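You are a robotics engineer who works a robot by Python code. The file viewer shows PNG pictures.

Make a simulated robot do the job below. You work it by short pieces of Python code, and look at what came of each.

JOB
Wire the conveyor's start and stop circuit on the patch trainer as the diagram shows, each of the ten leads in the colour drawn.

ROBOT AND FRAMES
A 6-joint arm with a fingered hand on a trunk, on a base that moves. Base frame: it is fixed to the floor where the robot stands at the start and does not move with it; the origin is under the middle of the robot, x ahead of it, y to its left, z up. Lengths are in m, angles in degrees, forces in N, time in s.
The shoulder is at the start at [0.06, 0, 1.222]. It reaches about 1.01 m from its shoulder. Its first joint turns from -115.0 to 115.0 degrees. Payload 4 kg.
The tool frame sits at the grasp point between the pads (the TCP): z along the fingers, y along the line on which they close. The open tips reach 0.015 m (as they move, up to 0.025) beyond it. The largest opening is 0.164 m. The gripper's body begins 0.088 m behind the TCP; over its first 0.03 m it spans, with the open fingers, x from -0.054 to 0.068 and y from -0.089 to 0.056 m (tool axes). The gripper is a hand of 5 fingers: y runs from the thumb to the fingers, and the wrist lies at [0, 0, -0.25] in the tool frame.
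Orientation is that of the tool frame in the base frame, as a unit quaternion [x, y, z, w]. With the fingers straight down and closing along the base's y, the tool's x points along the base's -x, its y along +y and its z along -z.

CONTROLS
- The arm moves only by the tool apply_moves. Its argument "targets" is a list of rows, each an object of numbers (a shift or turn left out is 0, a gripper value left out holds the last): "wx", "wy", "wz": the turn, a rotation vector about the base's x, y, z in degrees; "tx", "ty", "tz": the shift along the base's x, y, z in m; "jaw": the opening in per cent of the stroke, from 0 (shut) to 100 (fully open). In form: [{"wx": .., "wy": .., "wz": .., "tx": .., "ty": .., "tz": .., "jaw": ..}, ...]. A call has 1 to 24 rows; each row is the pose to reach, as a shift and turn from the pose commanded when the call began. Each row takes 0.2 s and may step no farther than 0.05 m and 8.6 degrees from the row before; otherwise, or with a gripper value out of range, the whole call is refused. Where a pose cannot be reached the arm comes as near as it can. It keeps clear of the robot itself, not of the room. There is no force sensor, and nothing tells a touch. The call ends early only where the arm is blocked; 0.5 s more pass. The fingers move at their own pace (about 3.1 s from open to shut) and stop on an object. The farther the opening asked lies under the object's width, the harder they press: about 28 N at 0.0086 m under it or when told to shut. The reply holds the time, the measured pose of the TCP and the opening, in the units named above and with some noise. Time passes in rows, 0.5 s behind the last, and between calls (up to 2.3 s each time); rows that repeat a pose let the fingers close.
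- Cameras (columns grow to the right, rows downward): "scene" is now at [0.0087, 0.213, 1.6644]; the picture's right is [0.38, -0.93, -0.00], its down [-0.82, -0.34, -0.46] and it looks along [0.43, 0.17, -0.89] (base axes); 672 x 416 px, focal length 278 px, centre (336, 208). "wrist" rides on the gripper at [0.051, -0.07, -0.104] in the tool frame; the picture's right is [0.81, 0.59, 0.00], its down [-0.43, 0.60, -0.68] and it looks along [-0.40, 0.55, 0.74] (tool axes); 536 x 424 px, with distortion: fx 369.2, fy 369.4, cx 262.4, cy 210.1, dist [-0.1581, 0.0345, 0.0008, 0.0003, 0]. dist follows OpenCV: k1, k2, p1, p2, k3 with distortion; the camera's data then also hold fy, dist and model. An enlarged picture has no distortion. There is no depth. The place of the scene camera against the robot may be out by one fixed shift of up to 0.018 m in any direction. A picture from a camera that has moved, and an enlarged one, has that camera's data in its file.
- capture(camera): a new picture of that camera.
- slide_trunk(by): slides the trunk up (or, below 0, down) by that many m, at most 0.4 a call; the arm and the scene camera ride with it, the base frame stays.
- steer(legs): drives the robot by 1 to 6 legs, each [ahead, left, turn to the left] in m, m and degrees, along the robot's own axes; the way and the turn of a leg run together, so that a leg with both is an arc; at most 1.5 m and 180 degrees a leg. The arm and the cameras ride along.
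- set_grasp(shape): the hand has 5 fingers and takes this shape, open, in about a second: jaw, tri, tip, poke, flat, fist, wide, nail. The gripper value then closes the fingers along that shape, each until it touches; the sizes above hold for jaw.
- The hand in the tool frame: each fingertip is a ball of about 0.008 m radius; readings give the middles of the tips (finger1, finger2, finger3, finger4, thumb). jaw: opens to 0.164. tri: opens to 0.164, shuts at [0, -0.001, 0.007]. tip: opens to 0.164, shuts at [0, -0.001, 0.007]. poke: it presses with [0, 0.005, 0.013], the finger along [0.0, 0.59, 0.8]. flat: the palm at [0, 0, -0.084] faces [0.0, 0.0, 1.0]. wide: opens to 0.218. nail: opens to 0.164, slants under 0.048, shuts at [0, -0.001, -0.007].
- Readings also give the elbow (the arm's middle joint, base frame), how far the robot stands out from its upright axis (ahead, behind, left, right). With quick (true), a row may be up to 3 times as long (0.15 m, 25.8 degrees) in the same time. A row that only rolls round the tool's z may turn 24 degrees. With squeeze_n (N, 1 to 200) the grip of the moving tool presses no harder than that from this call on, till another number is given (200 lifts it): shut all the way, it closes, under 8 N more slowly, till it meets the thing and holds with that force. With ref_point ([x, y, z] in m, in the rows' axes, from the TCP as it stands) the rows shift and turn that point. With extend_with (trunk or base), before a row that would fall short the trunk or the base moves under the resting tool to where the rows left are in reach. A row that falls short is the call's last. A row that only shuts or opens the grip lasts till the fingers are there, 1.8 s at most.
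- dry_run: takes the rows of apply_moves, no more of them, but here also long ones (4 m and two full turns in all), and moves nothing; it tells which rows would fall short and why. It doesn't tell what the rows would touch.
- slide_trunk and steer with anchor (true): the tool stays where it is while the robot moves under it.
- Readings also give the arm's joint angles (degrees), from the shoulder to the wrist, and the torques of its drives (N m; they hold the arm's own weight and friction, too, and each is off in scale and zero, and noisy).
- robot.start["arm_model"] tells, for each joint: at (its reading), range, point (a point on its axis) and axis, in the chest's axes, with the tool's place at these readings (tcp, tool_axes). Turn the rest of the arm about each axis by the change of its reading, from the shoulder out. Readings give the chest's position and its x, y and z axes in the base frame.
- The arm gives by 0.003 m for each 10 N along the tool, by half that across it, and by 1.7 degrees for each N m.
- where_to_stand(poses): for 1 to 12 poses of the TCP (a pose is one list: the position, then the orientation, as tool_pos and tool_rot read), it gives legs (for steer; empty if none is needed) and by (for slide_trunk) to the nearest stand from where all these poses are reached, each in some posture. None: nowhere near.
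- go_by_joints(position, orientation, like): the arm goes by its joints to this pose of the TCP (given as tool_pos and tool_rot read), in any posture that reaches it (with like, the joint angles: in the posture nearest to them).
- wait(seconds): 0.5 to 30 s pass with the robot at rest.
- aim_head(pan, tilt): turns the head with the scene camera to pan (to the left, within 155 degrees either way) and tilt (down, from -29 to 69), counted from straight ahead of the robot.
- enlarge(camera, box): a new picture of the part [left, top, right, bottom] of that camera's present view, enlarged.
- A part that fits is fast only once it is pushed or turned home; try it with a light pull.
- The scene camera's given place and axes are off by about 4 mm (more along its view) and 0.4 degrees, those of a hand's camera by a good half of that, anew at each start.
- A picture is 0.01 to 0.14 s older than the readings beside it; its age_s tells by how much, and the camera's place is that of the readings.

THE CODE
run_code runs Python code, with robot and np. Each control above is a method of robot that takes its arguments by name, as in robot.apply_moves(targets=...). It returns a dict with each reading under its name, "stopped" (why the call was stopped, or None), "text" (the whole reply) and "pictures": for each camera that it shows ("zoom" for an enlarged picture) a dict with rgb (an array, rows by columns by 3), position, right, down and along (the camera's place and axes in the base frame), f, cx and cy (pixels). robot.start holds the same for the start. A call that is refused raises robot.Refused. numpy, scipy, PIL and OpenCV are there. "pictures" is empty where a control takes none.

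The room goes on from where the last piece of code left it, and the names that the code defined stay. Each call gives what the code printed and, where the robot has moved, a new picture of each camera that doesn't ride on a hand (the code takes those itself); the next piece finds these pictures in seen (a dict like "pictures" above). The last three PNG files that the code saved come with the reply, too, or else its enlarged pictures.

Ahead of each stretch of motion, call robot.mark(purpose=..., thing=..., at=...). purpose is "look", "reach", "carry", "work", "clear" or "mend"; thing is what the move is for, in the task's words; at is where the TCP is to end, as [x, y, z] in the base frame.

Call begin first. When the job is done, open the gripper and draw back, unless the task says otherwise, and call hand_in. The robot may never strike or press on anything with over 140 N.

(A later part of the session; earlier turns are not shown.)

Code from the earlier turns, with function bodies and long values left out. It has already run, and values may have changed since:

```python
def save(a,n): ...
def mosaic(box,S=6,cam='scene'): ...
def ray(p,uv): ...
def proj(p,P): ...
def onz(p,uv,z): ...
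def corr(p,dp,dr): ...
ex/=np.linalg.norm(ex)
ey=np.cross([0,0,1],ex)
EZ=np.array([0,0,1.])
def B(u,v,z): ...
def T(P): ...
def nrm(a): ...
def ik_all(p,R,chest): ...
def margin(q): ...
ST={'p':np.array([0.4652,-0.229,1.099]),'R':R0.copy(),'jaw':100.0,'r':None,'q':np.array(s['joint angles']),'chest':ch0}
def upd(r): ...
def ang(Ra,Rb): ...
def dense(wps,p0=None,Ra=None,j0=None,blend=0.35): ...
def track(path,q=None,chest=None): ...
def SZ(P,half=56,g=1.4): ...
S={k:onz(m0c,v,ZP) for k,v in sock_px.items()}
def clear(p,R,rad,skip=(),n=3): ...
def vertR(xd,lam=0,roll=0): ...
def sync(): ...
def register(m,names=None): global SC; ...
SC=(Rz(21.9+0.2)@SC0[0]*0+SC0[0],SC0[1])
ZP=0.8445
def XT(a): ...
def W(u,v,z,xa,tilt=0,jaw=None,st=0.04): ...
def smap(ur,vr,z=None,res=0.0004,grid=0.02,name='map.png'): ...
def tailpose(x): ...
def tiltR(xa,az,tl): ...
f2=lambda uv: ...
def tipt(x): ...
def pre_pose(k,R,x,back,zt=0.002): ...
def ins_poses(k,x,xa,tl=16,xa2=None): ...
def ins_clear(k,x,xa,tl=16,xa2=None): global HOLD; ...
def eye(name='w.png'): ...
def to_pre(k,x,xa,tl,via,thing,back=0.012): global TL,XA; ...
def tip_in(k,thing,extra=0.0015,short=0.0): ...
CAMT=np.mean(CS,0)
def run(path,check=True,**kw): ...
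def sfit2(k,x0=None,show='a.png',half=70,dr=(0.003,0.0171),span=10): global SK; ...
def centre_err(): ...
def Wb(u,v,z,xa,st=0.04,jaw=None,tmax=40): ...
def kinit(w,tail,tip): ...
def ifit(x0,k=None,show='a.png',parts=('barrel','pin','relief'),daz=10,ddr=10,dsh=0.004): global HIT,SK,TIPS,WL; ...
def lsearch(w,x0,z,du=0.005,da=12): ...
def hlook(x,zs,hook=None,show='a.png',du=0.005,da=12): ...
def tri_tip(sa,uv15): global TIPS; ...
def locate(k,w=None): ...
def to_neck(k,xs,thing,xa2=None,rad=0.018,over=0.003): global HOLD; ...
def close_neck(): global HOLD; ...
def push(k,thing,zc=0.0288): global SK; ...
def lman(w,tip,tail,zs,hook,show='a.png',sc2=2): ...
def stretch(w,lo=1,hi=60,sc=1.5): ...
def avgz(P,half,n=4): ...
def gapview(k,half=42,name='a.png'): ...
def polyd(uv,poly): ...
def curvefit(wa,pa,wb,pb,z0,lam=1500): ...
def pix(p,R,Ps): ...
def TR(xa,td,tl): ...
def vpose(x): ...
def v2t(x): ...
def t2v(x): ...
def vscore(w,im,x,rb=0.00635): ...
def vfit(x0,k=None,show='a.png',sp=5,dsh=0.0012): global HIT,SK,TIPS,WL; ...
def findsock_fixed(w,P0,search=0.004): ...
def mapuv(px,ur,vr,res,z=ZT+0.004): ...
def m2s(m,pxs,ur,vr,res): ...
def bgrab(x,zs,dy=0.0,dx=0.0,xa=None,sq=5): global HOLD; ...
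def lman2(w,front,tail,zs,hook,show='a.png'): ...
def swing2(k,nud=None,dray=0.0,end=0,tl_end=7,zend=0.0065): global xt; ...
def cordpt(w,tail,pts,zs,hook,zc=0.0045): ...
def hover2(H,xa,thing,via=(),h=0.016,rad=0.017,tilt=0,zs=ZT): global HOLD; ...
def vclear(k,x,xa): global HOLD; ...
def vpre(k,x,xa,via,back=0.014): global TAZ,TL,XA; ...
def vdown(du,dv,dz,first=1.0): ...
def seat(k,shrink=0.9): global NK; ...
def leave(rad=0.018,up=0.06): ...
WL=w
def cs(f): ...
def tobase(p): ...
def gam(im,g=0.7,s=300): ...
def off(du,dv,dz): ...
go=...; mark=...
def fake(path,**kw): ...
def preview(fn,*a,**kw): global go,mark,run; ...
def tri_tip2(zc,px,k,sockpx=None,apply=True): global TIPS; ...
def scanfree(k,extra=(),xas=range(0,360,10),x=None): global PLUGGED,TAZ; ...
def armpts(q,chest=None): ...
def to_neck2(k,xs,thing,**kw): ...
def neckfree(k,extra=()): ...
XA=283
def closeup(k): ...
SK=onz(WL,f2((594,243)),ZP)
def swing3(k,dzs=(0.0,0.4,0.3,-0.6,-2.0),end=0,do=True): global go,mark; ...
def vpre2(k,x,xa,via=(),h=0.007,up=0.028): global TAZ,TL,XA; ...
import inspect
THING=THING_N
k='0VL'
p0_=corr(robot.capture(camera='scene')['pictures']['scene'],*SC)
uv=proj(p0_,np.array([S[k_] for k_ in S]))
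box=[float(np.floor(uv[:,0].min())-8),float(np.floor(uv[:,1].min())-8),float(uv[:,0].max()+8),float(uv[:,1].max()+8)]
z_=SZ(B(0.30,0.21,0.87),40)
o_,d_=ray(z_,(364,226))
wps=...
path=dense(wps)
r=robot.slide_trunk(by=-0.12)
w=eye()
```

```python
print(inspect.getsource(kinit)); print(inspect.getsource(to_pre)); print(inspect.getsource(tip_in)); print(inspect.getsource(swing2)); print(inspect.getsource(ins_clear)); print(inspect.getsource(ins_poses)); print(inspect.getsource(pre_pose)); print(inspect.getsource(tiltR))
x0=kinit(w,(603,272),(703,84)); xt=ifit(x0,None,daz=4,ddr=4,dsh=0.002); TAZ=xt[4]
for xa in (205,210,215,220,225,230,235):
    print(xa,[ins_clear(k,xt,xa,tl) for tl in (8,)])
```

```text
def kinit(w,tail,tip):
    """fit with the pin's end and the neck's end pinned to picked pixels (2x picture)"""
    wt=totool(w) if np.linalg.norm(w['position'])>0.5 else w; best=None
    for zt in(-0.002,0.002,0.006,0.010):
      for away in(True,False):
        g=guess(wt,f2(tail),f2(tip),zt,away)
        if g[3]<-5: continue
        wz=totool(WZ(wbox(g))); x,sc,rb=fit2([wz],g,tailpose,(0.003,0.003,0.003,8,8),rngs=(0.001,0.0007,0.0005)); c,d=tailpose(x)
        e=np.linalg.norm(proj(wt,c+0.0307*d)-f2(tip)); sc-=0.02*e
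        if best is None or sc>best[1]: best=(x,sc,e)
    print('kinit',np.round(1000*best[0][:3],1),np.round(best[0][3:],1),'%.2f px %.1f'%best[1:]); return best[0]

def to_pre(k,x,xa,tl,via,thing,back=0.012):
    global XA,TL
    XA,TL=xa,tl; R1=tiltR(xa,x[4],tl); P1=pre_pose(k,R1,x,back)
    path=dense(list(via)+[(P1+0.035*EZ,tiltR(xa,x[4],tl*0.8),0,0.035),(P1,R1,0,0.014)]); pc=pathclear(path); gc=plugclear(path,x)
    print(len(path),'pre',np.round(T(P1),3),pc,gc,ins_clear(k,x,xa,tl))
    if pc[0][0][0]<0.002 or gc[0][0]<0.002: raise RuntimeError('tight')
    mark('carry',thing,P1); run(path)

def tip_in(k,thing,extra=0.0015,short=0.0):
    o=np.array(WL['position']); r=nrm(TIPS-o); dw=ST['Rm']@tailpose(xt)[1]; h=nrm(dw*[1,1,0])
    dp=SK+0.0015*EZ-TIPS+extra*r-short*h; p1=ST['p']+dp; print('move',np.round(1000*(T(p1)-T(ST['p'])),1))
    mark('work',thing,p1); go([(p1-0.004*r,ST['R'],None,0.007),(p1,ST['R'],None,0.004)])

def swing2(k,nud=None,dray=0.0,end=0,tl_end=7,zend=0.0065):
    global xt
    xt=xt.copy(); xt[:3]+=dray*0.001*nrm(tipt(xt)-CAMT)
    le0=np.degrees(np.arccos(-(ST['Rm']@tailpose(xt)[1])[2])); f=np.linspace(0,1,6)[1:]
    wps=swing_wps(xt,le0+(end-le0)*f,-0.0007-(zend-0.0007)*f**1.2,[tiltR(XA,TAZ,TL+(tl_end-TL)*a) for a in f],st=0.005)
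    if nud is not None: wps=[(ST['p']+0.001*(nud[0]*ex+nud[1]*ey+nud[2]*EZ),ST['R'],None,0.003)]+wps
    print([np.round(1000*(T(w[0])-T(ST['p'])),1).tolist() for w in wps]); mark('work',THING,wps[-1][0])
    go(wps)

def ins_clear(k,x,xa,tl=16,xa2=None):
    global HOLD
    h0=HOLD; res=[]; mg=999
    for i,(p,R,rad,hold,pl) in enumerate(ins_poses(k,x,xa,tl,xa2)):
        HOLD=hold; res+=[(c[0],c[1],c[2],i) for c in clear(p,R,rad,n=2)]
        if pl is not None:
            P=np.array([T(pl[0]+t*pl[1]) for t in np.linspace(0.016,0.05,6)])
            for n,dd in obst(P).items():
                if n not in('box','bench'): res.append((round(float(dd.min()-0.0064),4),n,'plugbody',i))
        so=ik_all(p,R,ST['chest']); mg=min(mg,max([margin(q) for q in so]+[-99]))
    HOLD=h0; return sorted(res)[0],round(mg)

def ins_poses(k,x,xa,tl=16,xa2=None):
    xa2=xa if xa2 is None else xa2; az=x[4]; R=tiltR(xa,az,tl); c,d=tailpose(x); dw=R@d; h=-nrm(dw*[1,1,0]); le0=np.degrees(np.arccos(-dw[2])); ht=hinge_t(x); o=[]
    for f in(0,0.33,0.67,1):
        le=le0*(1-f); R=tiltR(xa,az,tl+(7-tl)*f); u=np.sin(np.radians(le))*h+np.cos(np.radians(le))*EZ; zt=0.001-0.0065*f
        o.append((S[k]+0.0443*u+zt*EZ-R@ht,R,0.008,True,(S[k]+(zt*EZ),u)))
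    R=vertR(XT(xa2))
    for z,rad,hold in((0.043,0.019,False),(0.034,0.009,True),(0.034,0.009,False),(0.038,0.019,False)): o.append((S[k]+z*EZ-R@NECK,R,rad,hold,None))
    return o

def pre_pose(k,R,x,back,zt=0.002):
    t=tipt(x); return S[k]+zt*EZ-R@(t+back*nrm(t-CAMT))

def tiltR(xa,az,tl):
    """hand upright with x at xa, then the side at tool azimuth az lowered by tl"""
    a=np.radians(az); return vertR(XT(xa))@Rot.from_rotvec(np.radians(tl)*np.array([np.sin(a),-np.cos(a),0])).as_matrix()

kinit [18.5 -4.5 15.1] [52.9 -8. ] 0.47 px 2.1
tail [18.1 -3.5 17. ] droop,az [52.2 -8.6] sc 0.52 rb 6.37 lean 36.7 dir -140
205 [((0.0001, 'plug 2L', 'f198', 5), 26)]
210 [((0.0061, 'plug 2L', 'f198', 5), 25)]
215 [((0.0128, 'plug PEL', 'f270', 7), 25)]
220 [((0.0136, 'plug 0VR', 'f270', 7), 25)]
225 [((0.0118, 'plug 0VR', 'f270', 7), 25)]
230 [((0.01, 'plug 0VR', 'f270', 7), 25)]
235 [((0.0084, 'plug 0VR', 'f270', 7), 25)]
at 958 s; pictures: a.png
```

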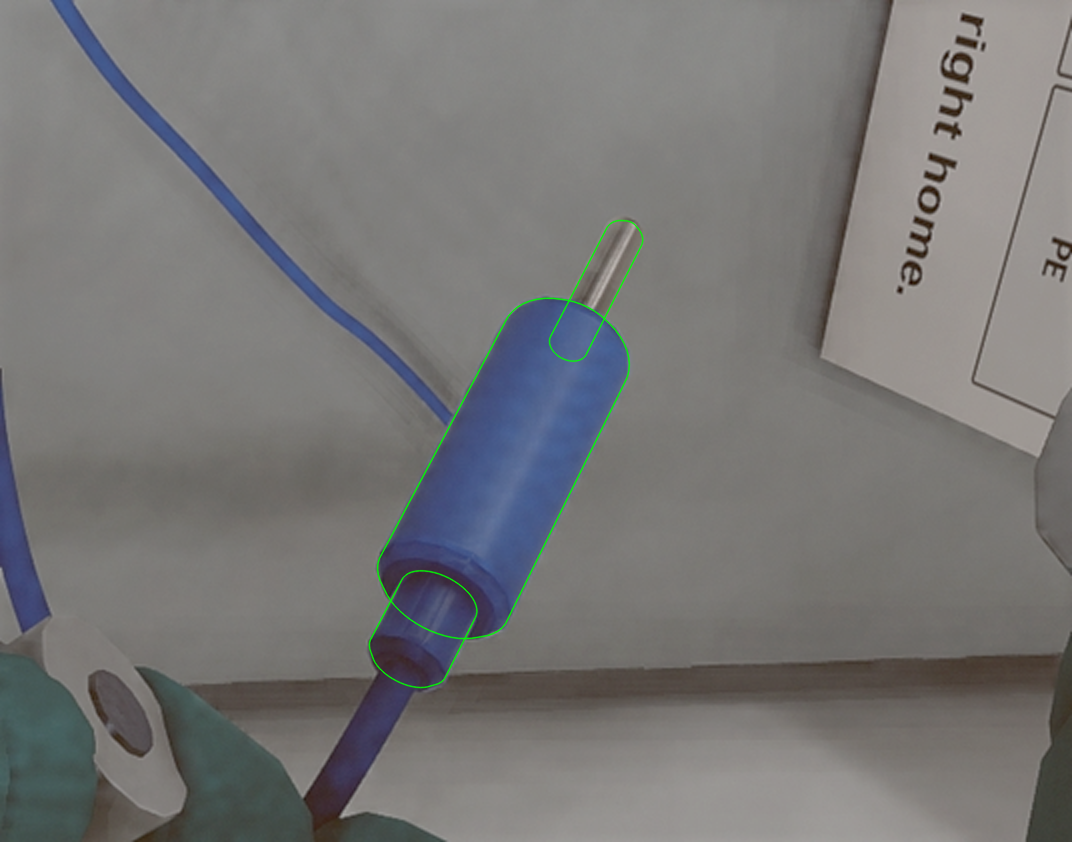

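```python
to_pre(k,xt,220,8,[W(0.04,-0.075,1.11,220,st=0.035),W(0.032,-0.03,1.01,220,st=0.035)],THING)
w=eye()
xt=ifit(xt,k)
```

```text
15 pre [ 0.017 -0.014  0.922] [((0.026, 'plug 0VR', 'tip270'), 14), ((0.0388, 'plug 0VR', 'tip270'), 13)] [(0.0109, 'box', 14), (0.0222, 'plug 0VR', 13)] ((0.0136, 'plug 0VR', 'f270', 7), 25)
t 961.8 err mm [-0.9 -1.8 -0.9] deg 0.54 w 0.0 q [-25  29 122 -16  27   0]
tail [18.3 -5.2 15.5] droop,az [ 48.7 -14.9] sc 0.57 rb 6.30 lean 33.7 dir -123
 sock off [-0.7 -0.4] r 8.02 ok 0.50 | tip-sock [  3.8 -12.5  15.3] ray hit-sock [ 1.7 -7.3] tcp-sock [28.6 25.9 76.5]
at 962 s; pictures: scene, w.png, a.png
```

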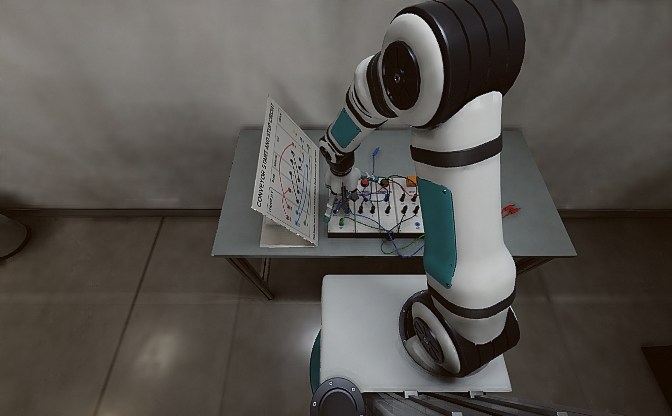

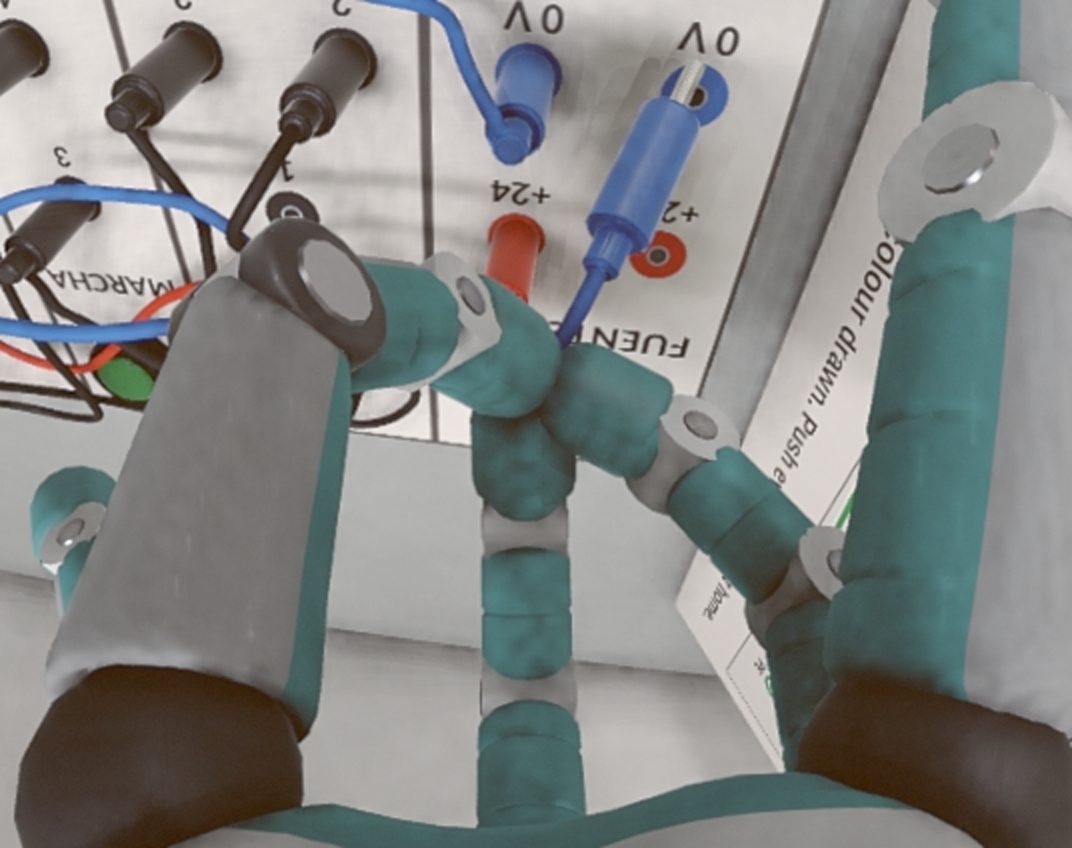

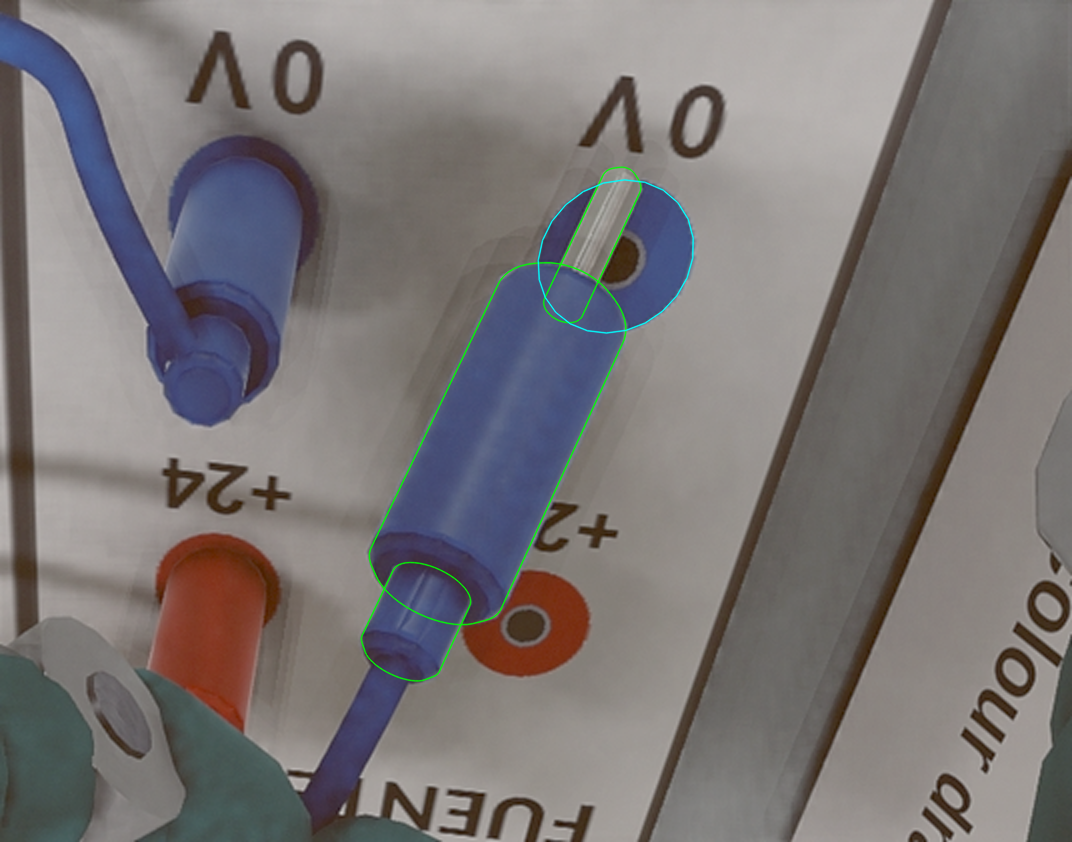

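```python
xt=ifit(xt,k,show=None,daz=3,ddr=3,dsh=0.002); TAZ=xt[4]
zc=SZ(S[k]+0.012*EZ,14); save(zc['rgb'],'a.png'); print(proj(zc,TIPS),proj(zc,S[k]))
m=smap((-0.1,0.30),(-0.16,0.375),res=0.0006)
```

```text
tail [18.5 -5.6 14.7] droop,az [ 49.  -14.7] sc 0.57 rb 6.29 lean 33.4 dir -123
 sock off [-0.7 -0.5] r 8.01 ok 0.53 | tip-sock [  3.9 -12.6  16. ] ray hit-sock [ 1.7 -7.2] tcp-sock [28.6 25.9 76.5]
[350.8228 253.6923] [335.4029 235.3871]
at 962 s; pictures: a.png, map.png
```

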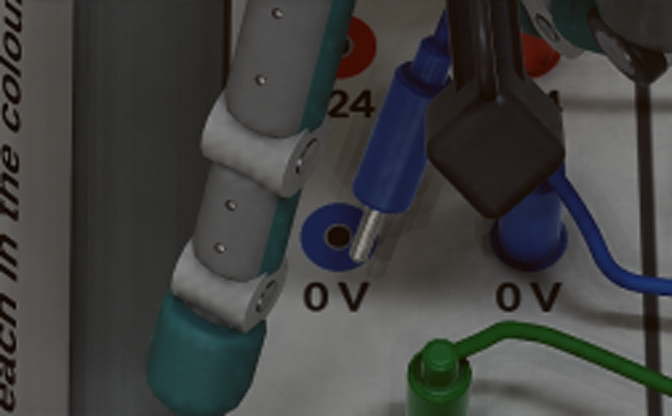

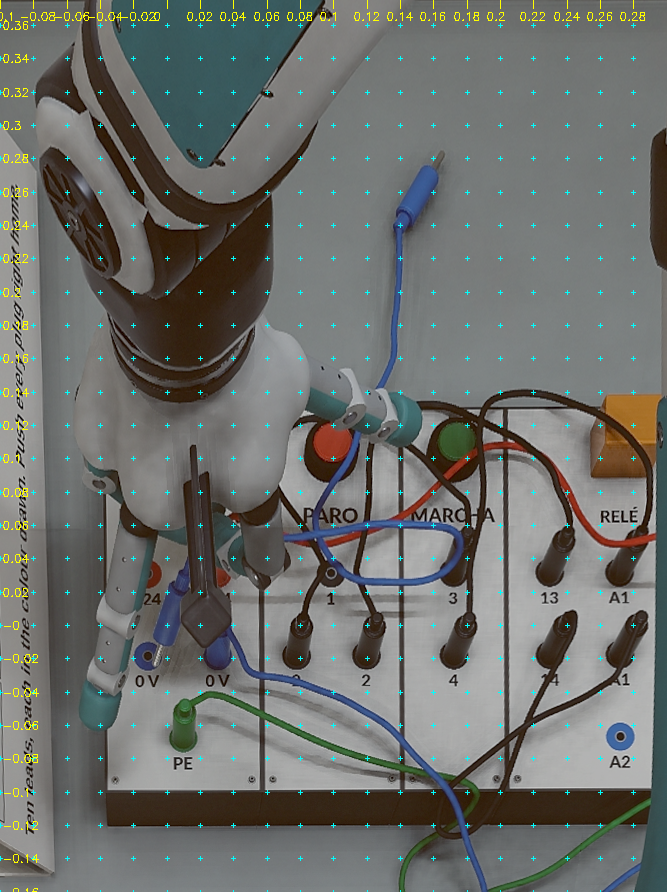

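```python
tri_tip2(zc,(356,262),k,(338.5,236))
tip_in(k,THING,extra=0.0025)
xt=ifit(xt,k,daz=4,ddr=4,dsh=0.002); closeup(k)
```

```text
scene [  3.7 -10.8   8.4] wrist [ 2.8 -9.9  8.8] dray mm 7.7
move [ -4.3  13.5 -16.8]
t 963.0 err mm [-1.1  0.1 -0. ] deg 0.56 w 0.0 q [-25  33 119 -17  26   0]
tail [17.7 -4.6 16.8] droop,az [ 46.2 -17.8] sc 0.58 rb 6.46 lean 36.3 dir -120
 sock off [-0.8  1. ] r 8.04 ok 0.72 | tip-sock [ 0.1 -0.  -0.3] ray hit-sock [ 0.3 -0.7] tcp-sock [24.2 39.9 60.6]
at 963 s; pictures: scene, a.png, b.png
```

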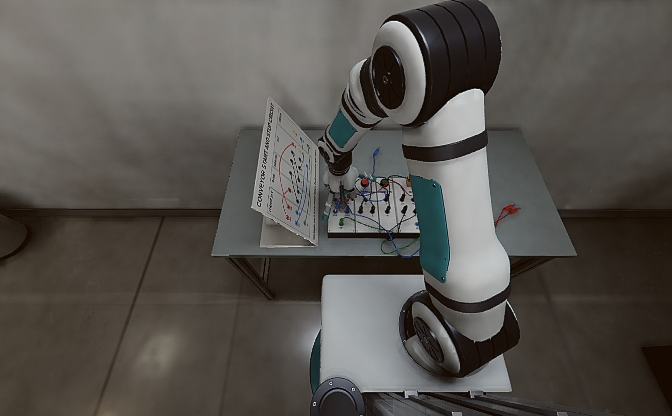

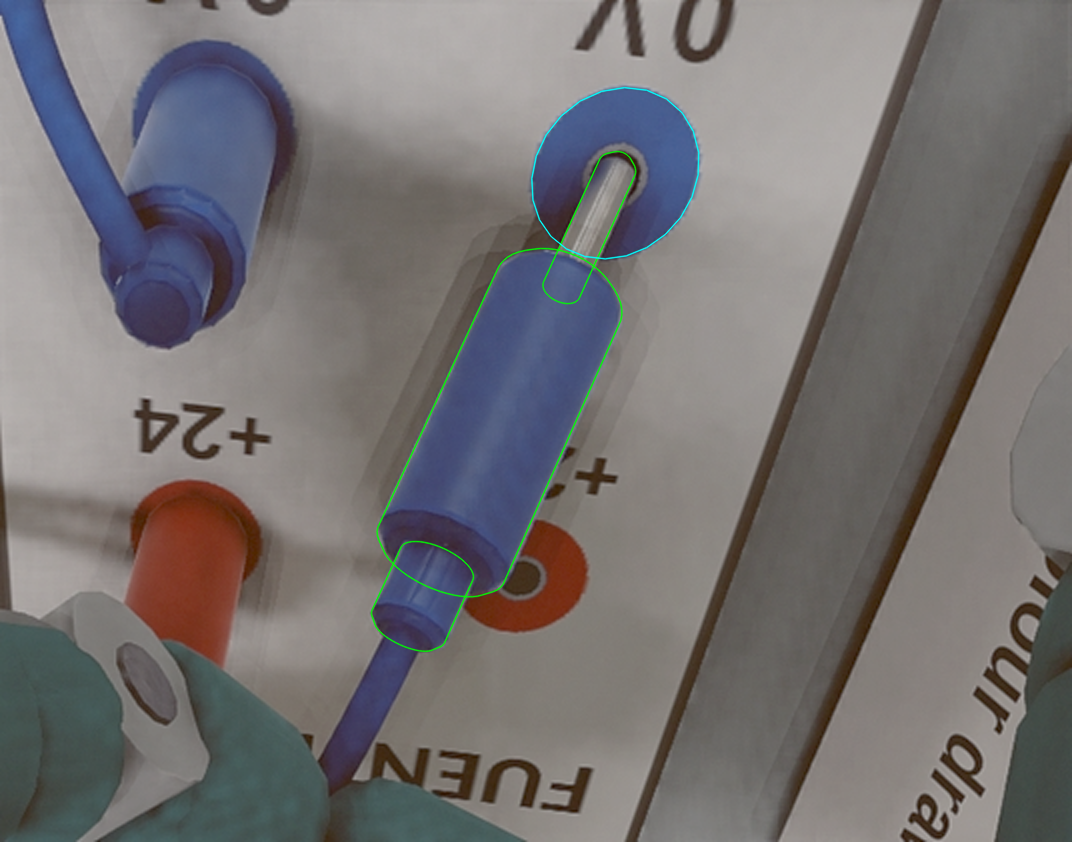

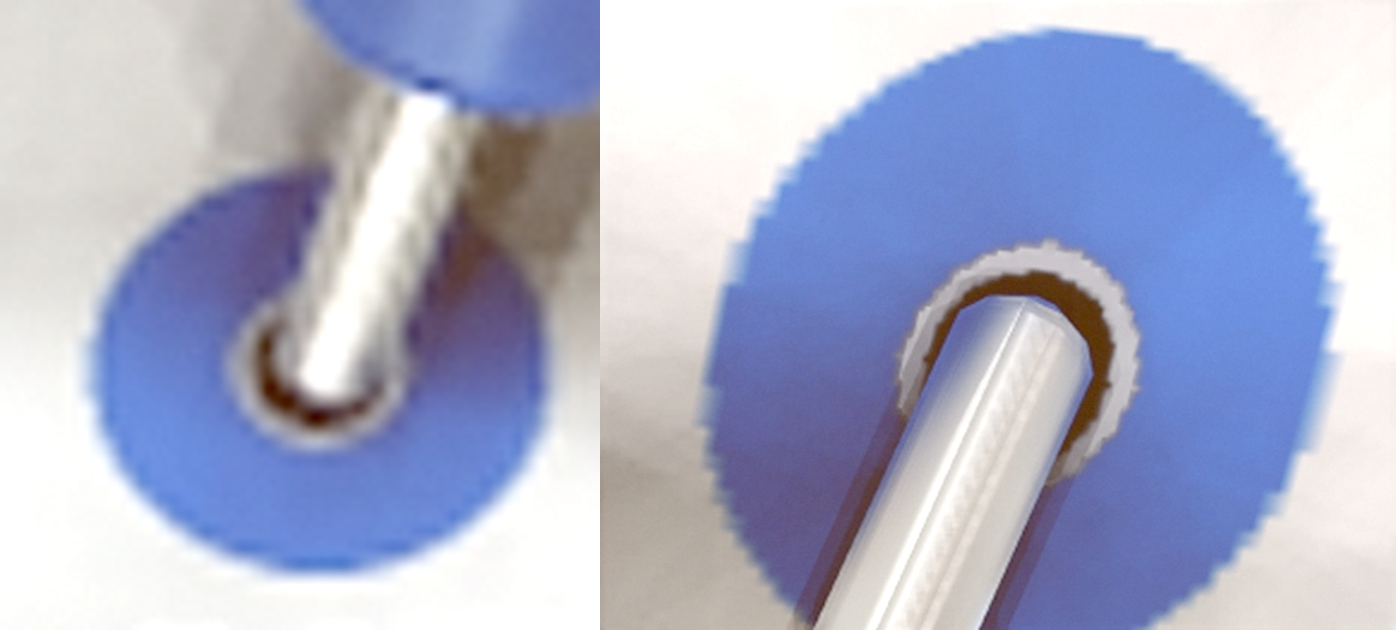

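```python
TAZ=xt[4]
swing3(k,dzs=(-0.5,-0.5,-0.8,-1.6,-3.0))
xs=sfit2(k,dr=(0.001,0.012)); closeup(k)
```

```text
[[-1.8, -4.6, 1.9], [-4.3, -8.9, 3.1], [-6.9, -13.4, 3.6], [-9.6, -18.1, 3.3], [-12.4, -22.9, 2.2]]
[[-1.8, -4.6, -0.5], [-4.3, -8.9, -0.5], [-6.9, -13.4, -0.8], [-9.6, -18.1, -1.6], [-12.4, -22.9, -3.0]]
t 964.7 err mm [-0.5 -1.  -0.8] deg 0.35 w 0.0 q [-27  32 122 -15  23   1]
depth 9.0 lean [-5.4 -5.7] sc 1.16 r 8.05 ok 0.67 | rear-sock [ 3.7  4.  36.7] tcp-sock [12.3 17.1 56.9] neck in tool [16.3 -5.  14.6]
at 965 s; pictures: scene, a.png, b.png
```

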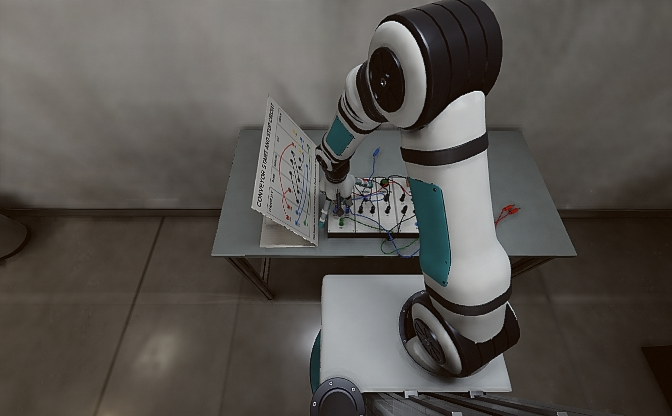

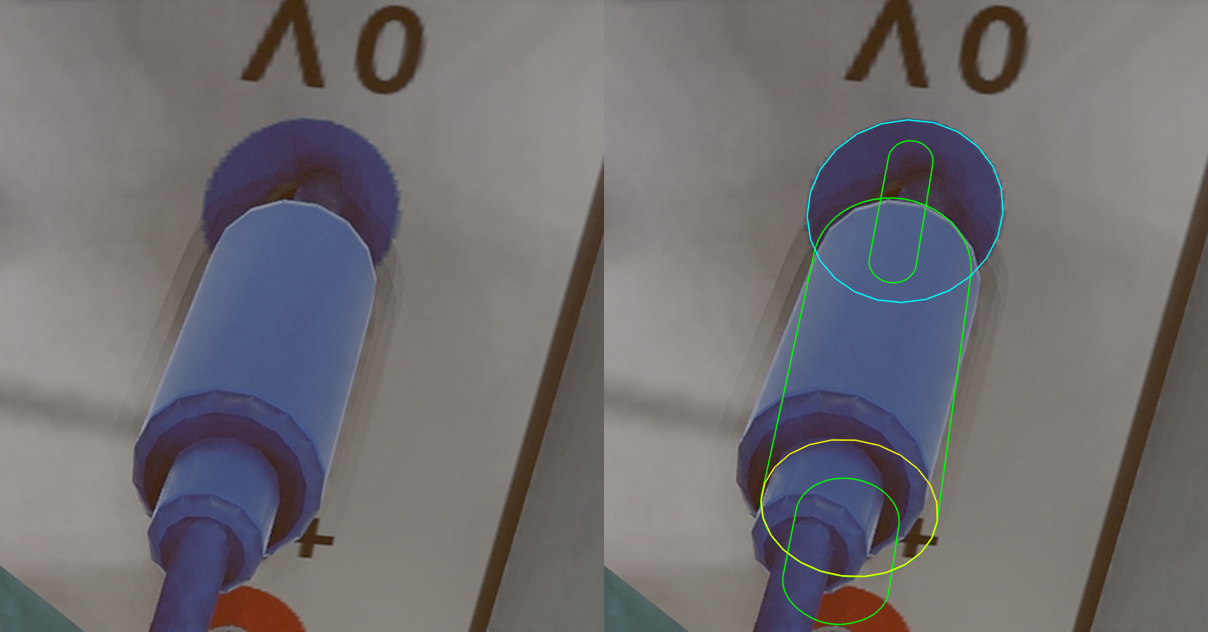

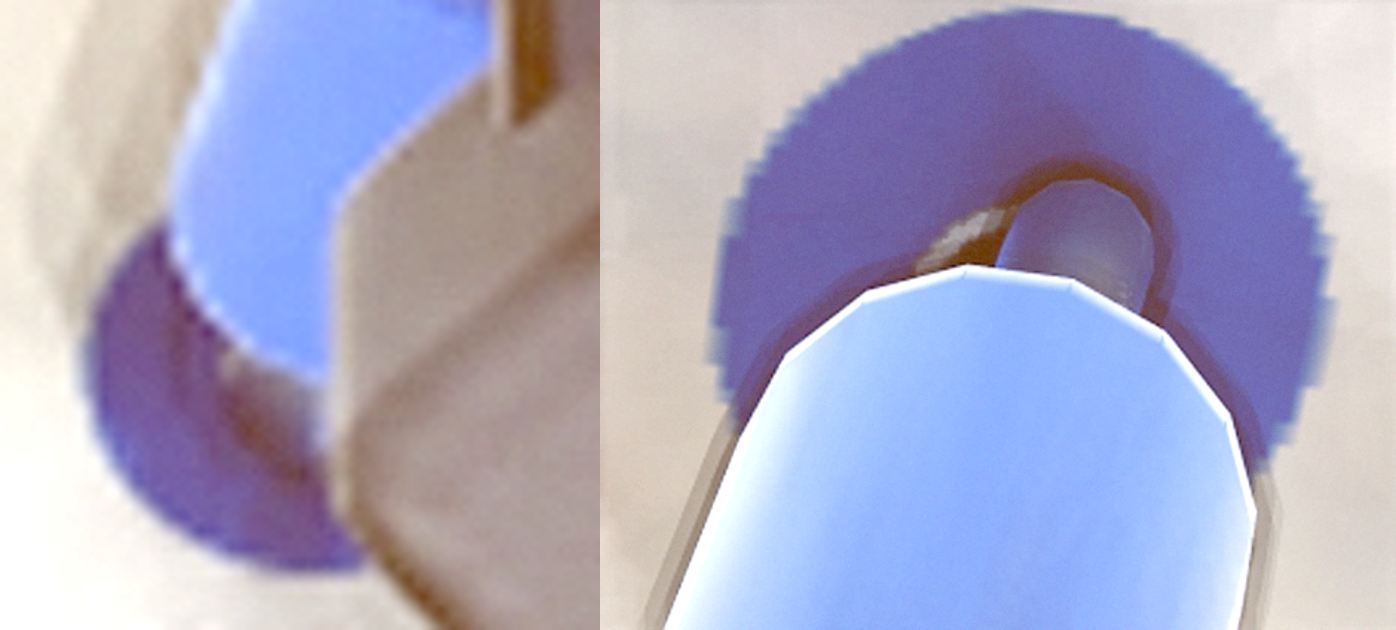

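```python
w=eye()
xv=ifit(np.r_[xt[:3],70,xt[4]],k,daz=15,ddr=10,dsh=0.004)
print(np.round(1000*(T(ST['p'])-T(S[k])),1),np.round(1000*(T(ST['pm'])-T(S[k])),1))
```

```text
tail [15.  -7.5 11.1] droop,az [ 65.8 -15.1] sc 0.41 rb 6.50 lean 17.3 dir -125
 sock off [-0.5 -0.4] r 8.06 ok 0.65 | tip-sock [-2.5 -9.8 -5.7] ray hit-sock [ -1.8 -13. ] tcp-sock [12.2 17.1 56.9]
[12.2 17.8 57.7] [11.7 16.8 56.9]
at 965 s; pictures: w.png, a.png
```

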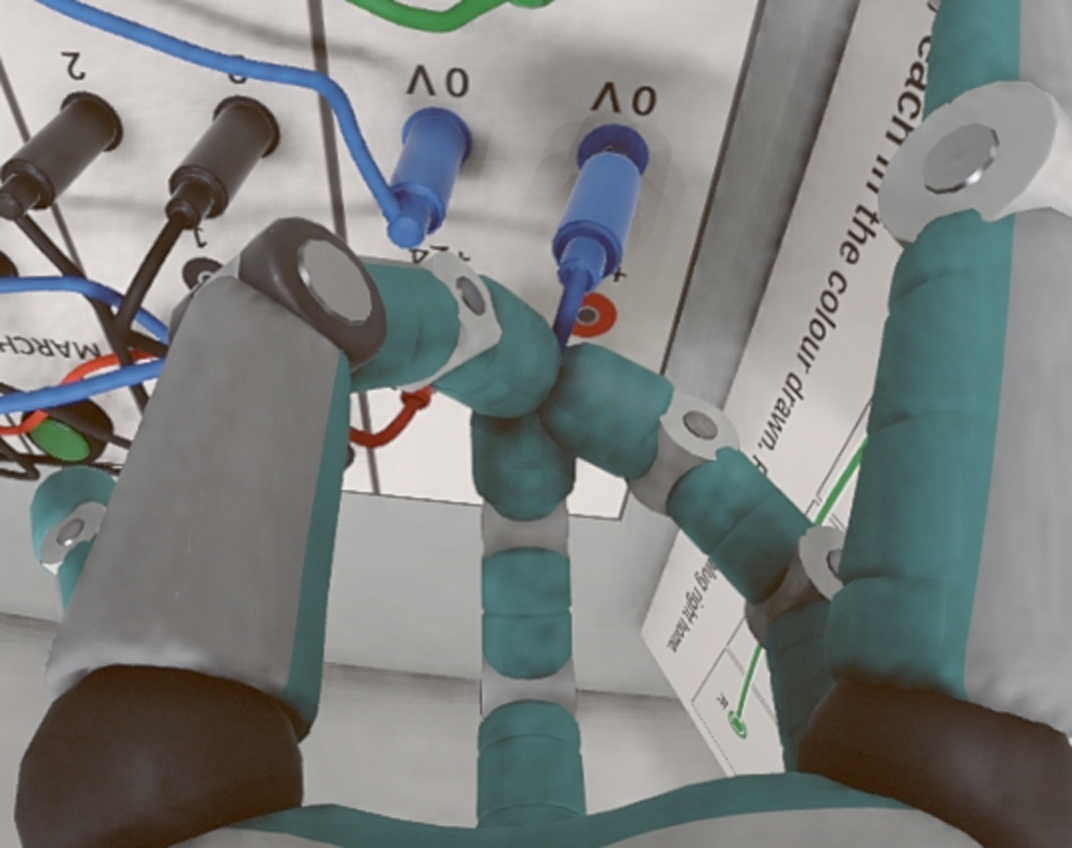

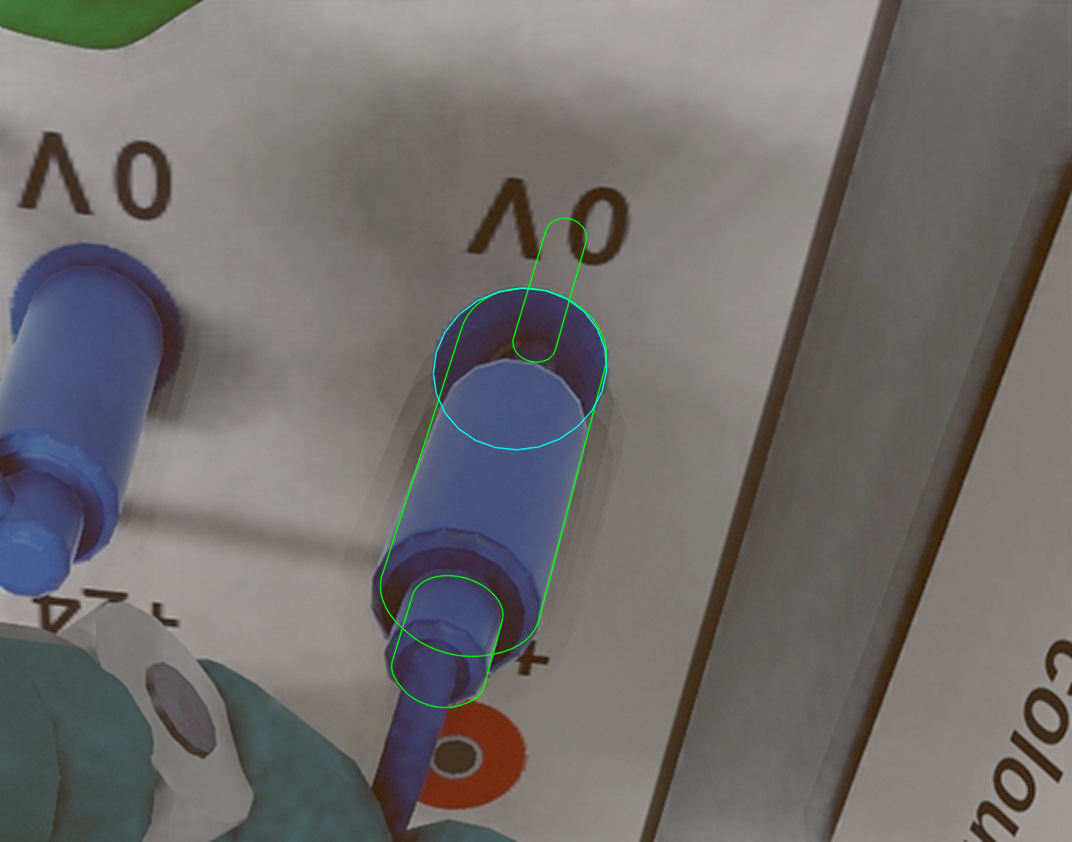

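```python
wl=WL
# pixel picks in the 2x zoom of the last fit
tipc=onz(wl,f2((537,355)),ZP+0.002); o_,r_=ray(wl,f2((437,660)))
b=(tipc-o_)@r_; h_=np.sqrt(0.0517**2-np.linalg.norm(tipc-o_-b*r_)**2); tail_=o_+r_*(b-h_); d_=nrm(tipc-tail_)
print('tip centre-sock',np.round(1000*(T(tipc)-T(SK)),1),'tail-sock',np.round(1000*(T(tail_)-T(SK)),1),'lean',np.degrees(np.arccos(-d_[2])),np.degrees(np.arctan2(d_@ey,d_@ex)))
tt=ST['Rm'].T@(tail_-ST['pm']); dt=ST['Rm'].T@d_; xg=np.r_[tt,np.degrees(np.arcsin(dt[2])),np.degrees(np.arctan2(dt[1],dt[0]))]; print(xg)
xv=vfit(xg,k,sp=2.5,dsh=0.0006)
```

```text
tip centre-sock [-1.2 -2.8  2. ] tail-sock [ 7.1 -6.  52.9] lean 9.89804914573198 158.85837890018018
[ 0.0191 -0.0146  0.0013 76.7121 31.3943]
tail [ 18.2 -13.5   2.2] droop,az [76.6 26.4] sc 1.39 lean 9.4 dir 165
 sock off [-0.5 -0.4] r 8.06 ok 0.65 | tip-sock [-1.1 -2.4  0.9] ray hit-sock [-1.1 -2.7] tcp-sock [12.2 17.1 56.9]
at 965 s; pictures: a.png
```

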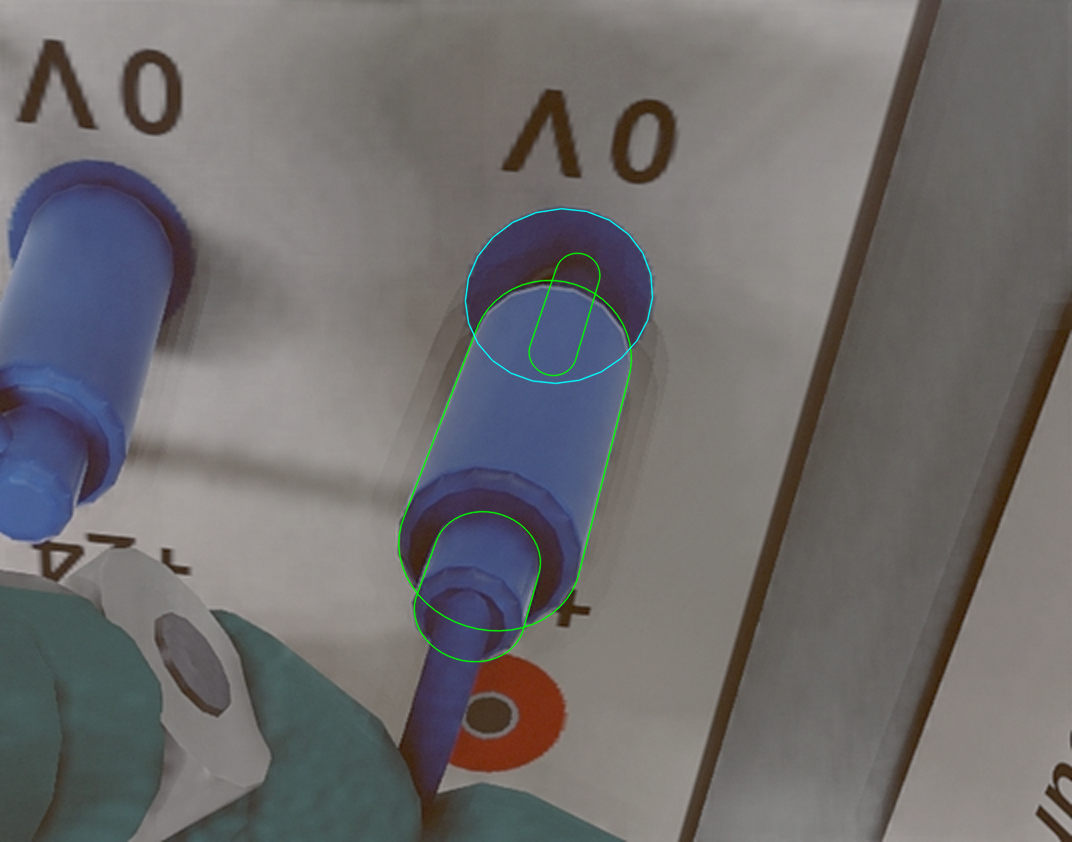

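```python
mark('mend',THING,ST['p']+0.016*EZ)
p=ST['p'].copy(); R=ST['R'].copy()
go([(p+0.001*(2*ex+5*ey+8*EZ),R,None,0.005),(p+0.001*(4*ex+9*ey+17*EZ),R,None,0.006)])
w=eye()
```

```text
t 966.0 err mm [-0.2 -0.6 -0.6] deg 0.33 w 0.0 q [-26  30 121 -14  26  -2]
at 966 s; pictures: scene, w.png
```

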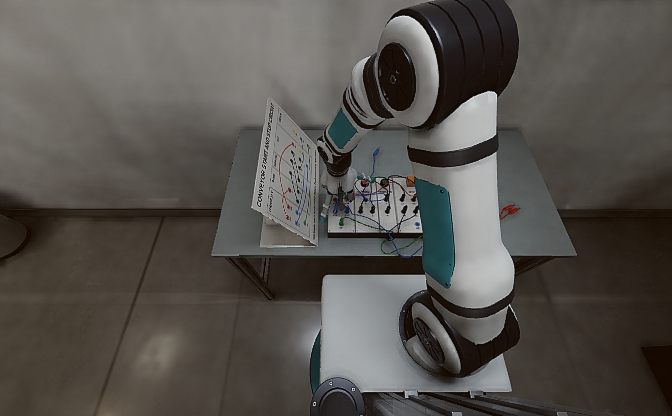

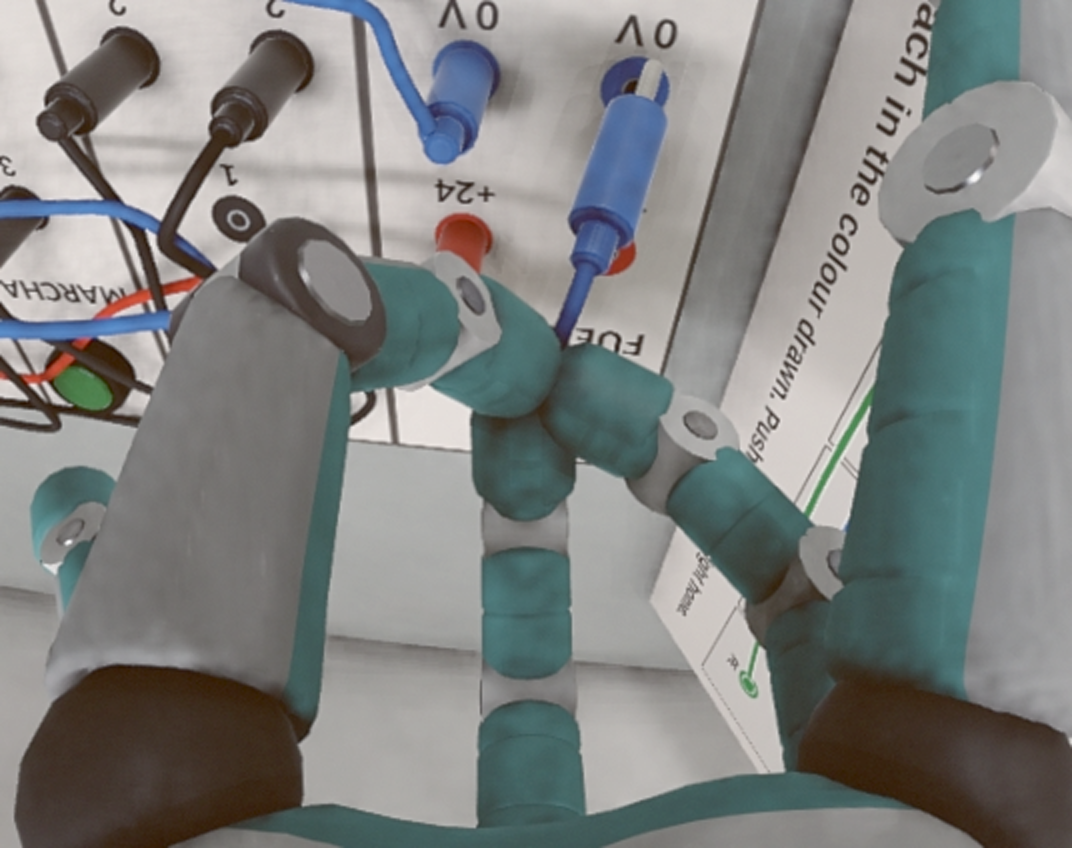

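```python
x0=kinit(w,(590,265),(655,62)); xt=ifit(x0,k,daz=4,ddr=4,dsh=0.002); TAZ=xt[4]
zc=SZ(S[k]+0.012*EZ,14); save(zc['rgb'],'b.png'); print(proj(zc,TIPS),proj(zc,S[k]))
```

```text
kinit [ 18.6 -10.1  10.3] [ 58.9 -18.7] 0.56 px 1.1
tail [18.3 -9.5 11.3] droop,az [ 58.4 -19.2] sc 0.57 rb 6.25 lean 24.7 dir -120
 sock off [-0.4  0.1] r 8.05 ok 0.61 | tip-sock [ -1.5 -10.6  13.2] ray hit-sock [-3.  -6.1] tcp-sock [16.3 26.  74.1]
[325.9258 249.6545] [335.5789 235.9653]
at 966 s; pictures: a.png, b.png
```

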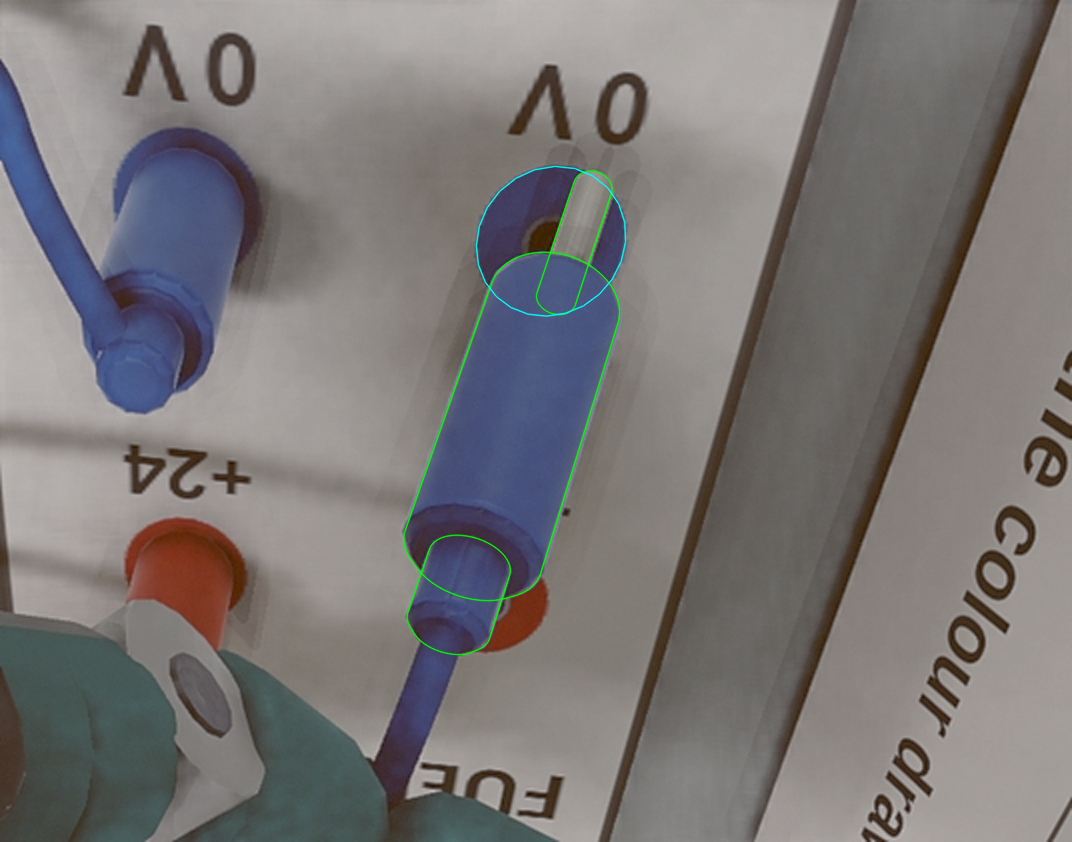

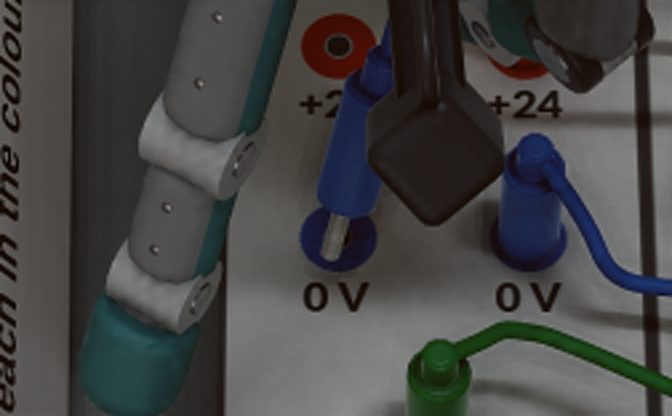

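```python
tri_tip2(zc,(331,260),k,(338.5,238),apply=False)
for tl in (8,12,16,20,24):
    R1=tiltR(XA,TAZ,tl); P1=pre_pose(k,R1,xt,0.0,zt=-0.002); dw=R1@tailpose(xt)[1]
    print(tl,'lean %.1f'%np.degrees(np.arccos(-dw[2])),np.round(1000*(T(P1)-T(S[k])),1),clear(P1,R1,0.008),max([margin(q) for q in ik_all(P1,R1,ST['chest'])]+[-99]))
```

```text
scene [-1.5 -8.8  6.5] wrist [-2.3 -8.2  6.9] dray mm 6.8
8 lean 23.6 [17.7 35.4 59.7] [(0.0163, 'plug +24R', 'tip126'), (0.0246, 'plug 0VR', 'f270'), (0.0331, 'box', 'tip-18')] 26.628739263137035
12 lean 19.6 [15.4 31.6 62.3] [(0.0204, 'plug +24R', 'tip126'), (0.0247, 'plug 0VR', 'f270'), (0.0296, 'box', 'tip-18')] 24.491173639431125
16 lean 15.6 [13.1 27.7 64.6] [(0.0247, 'plug +24R', 'tip126'), (0.0251, 'plug 0VR', 'f270'), (0.0261, 'box', 'tip-18')] 22.575205212807546
20 lean 11.6 [10.6 23.6 66.5] [(0.0224, 'box', 'tip-18'), (0.0257, 'plug 0VR', 'tip270'), (0.0291, 'plug +24R', 'tip126')] 20.897129151684354
24 lean 7.6 [ 8.2 19.5 68.2] [(0.0188, 'box', 'tip-18'), (0.0264, 'plug 0VR', 'tip270'), (0.0335, 'plug +24R', 'tip126')] 19.47299903469596
at 966 s; pictures: none, as the robot has not moved
```

```python
xt[:3]+=nrm(tipt(xt)-CAMT)*0.002
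TL=19; R1=tiltR(XA,TAZ,TL); P1=pre_pose(k,R1,xt,0.007)+(SK-S[k])
mark('carry',THING,P1); go([(P1,R1,None,0.008)])
xt=ifit(xt,k,daz=6,ddr=8,dsh=0.003); TAZ=xt[4]
zc=SZ(S[k]+0.012*EZ,14); save(zc['rgb'],'b.png'); print(proj(zc,TIPS),proj(zc,S[k]))
```

```text
t 967.4 err mm [-0.3 -0.7 -0.4] deg 0.43 w 0.0 q [-32  28 127 -46  24  35]
tail [18.3 -8.9 12.1] droop,az [ 54.5 -19. ] sc 0.59 rb 6.28 lean 16.8 dir -120
 sock off [-0.8  0.3] r 8.04 ok 0.82 | tip-sock [-1.8 -8.4  9.7] ray hit-sock [-2.2 -3.5] tcp-sock [11.6 19.  77.4]
[323.2933 247.8892] [335.8999 236.2819]
at 967 s; pictures: scene, a.png, b.png
```

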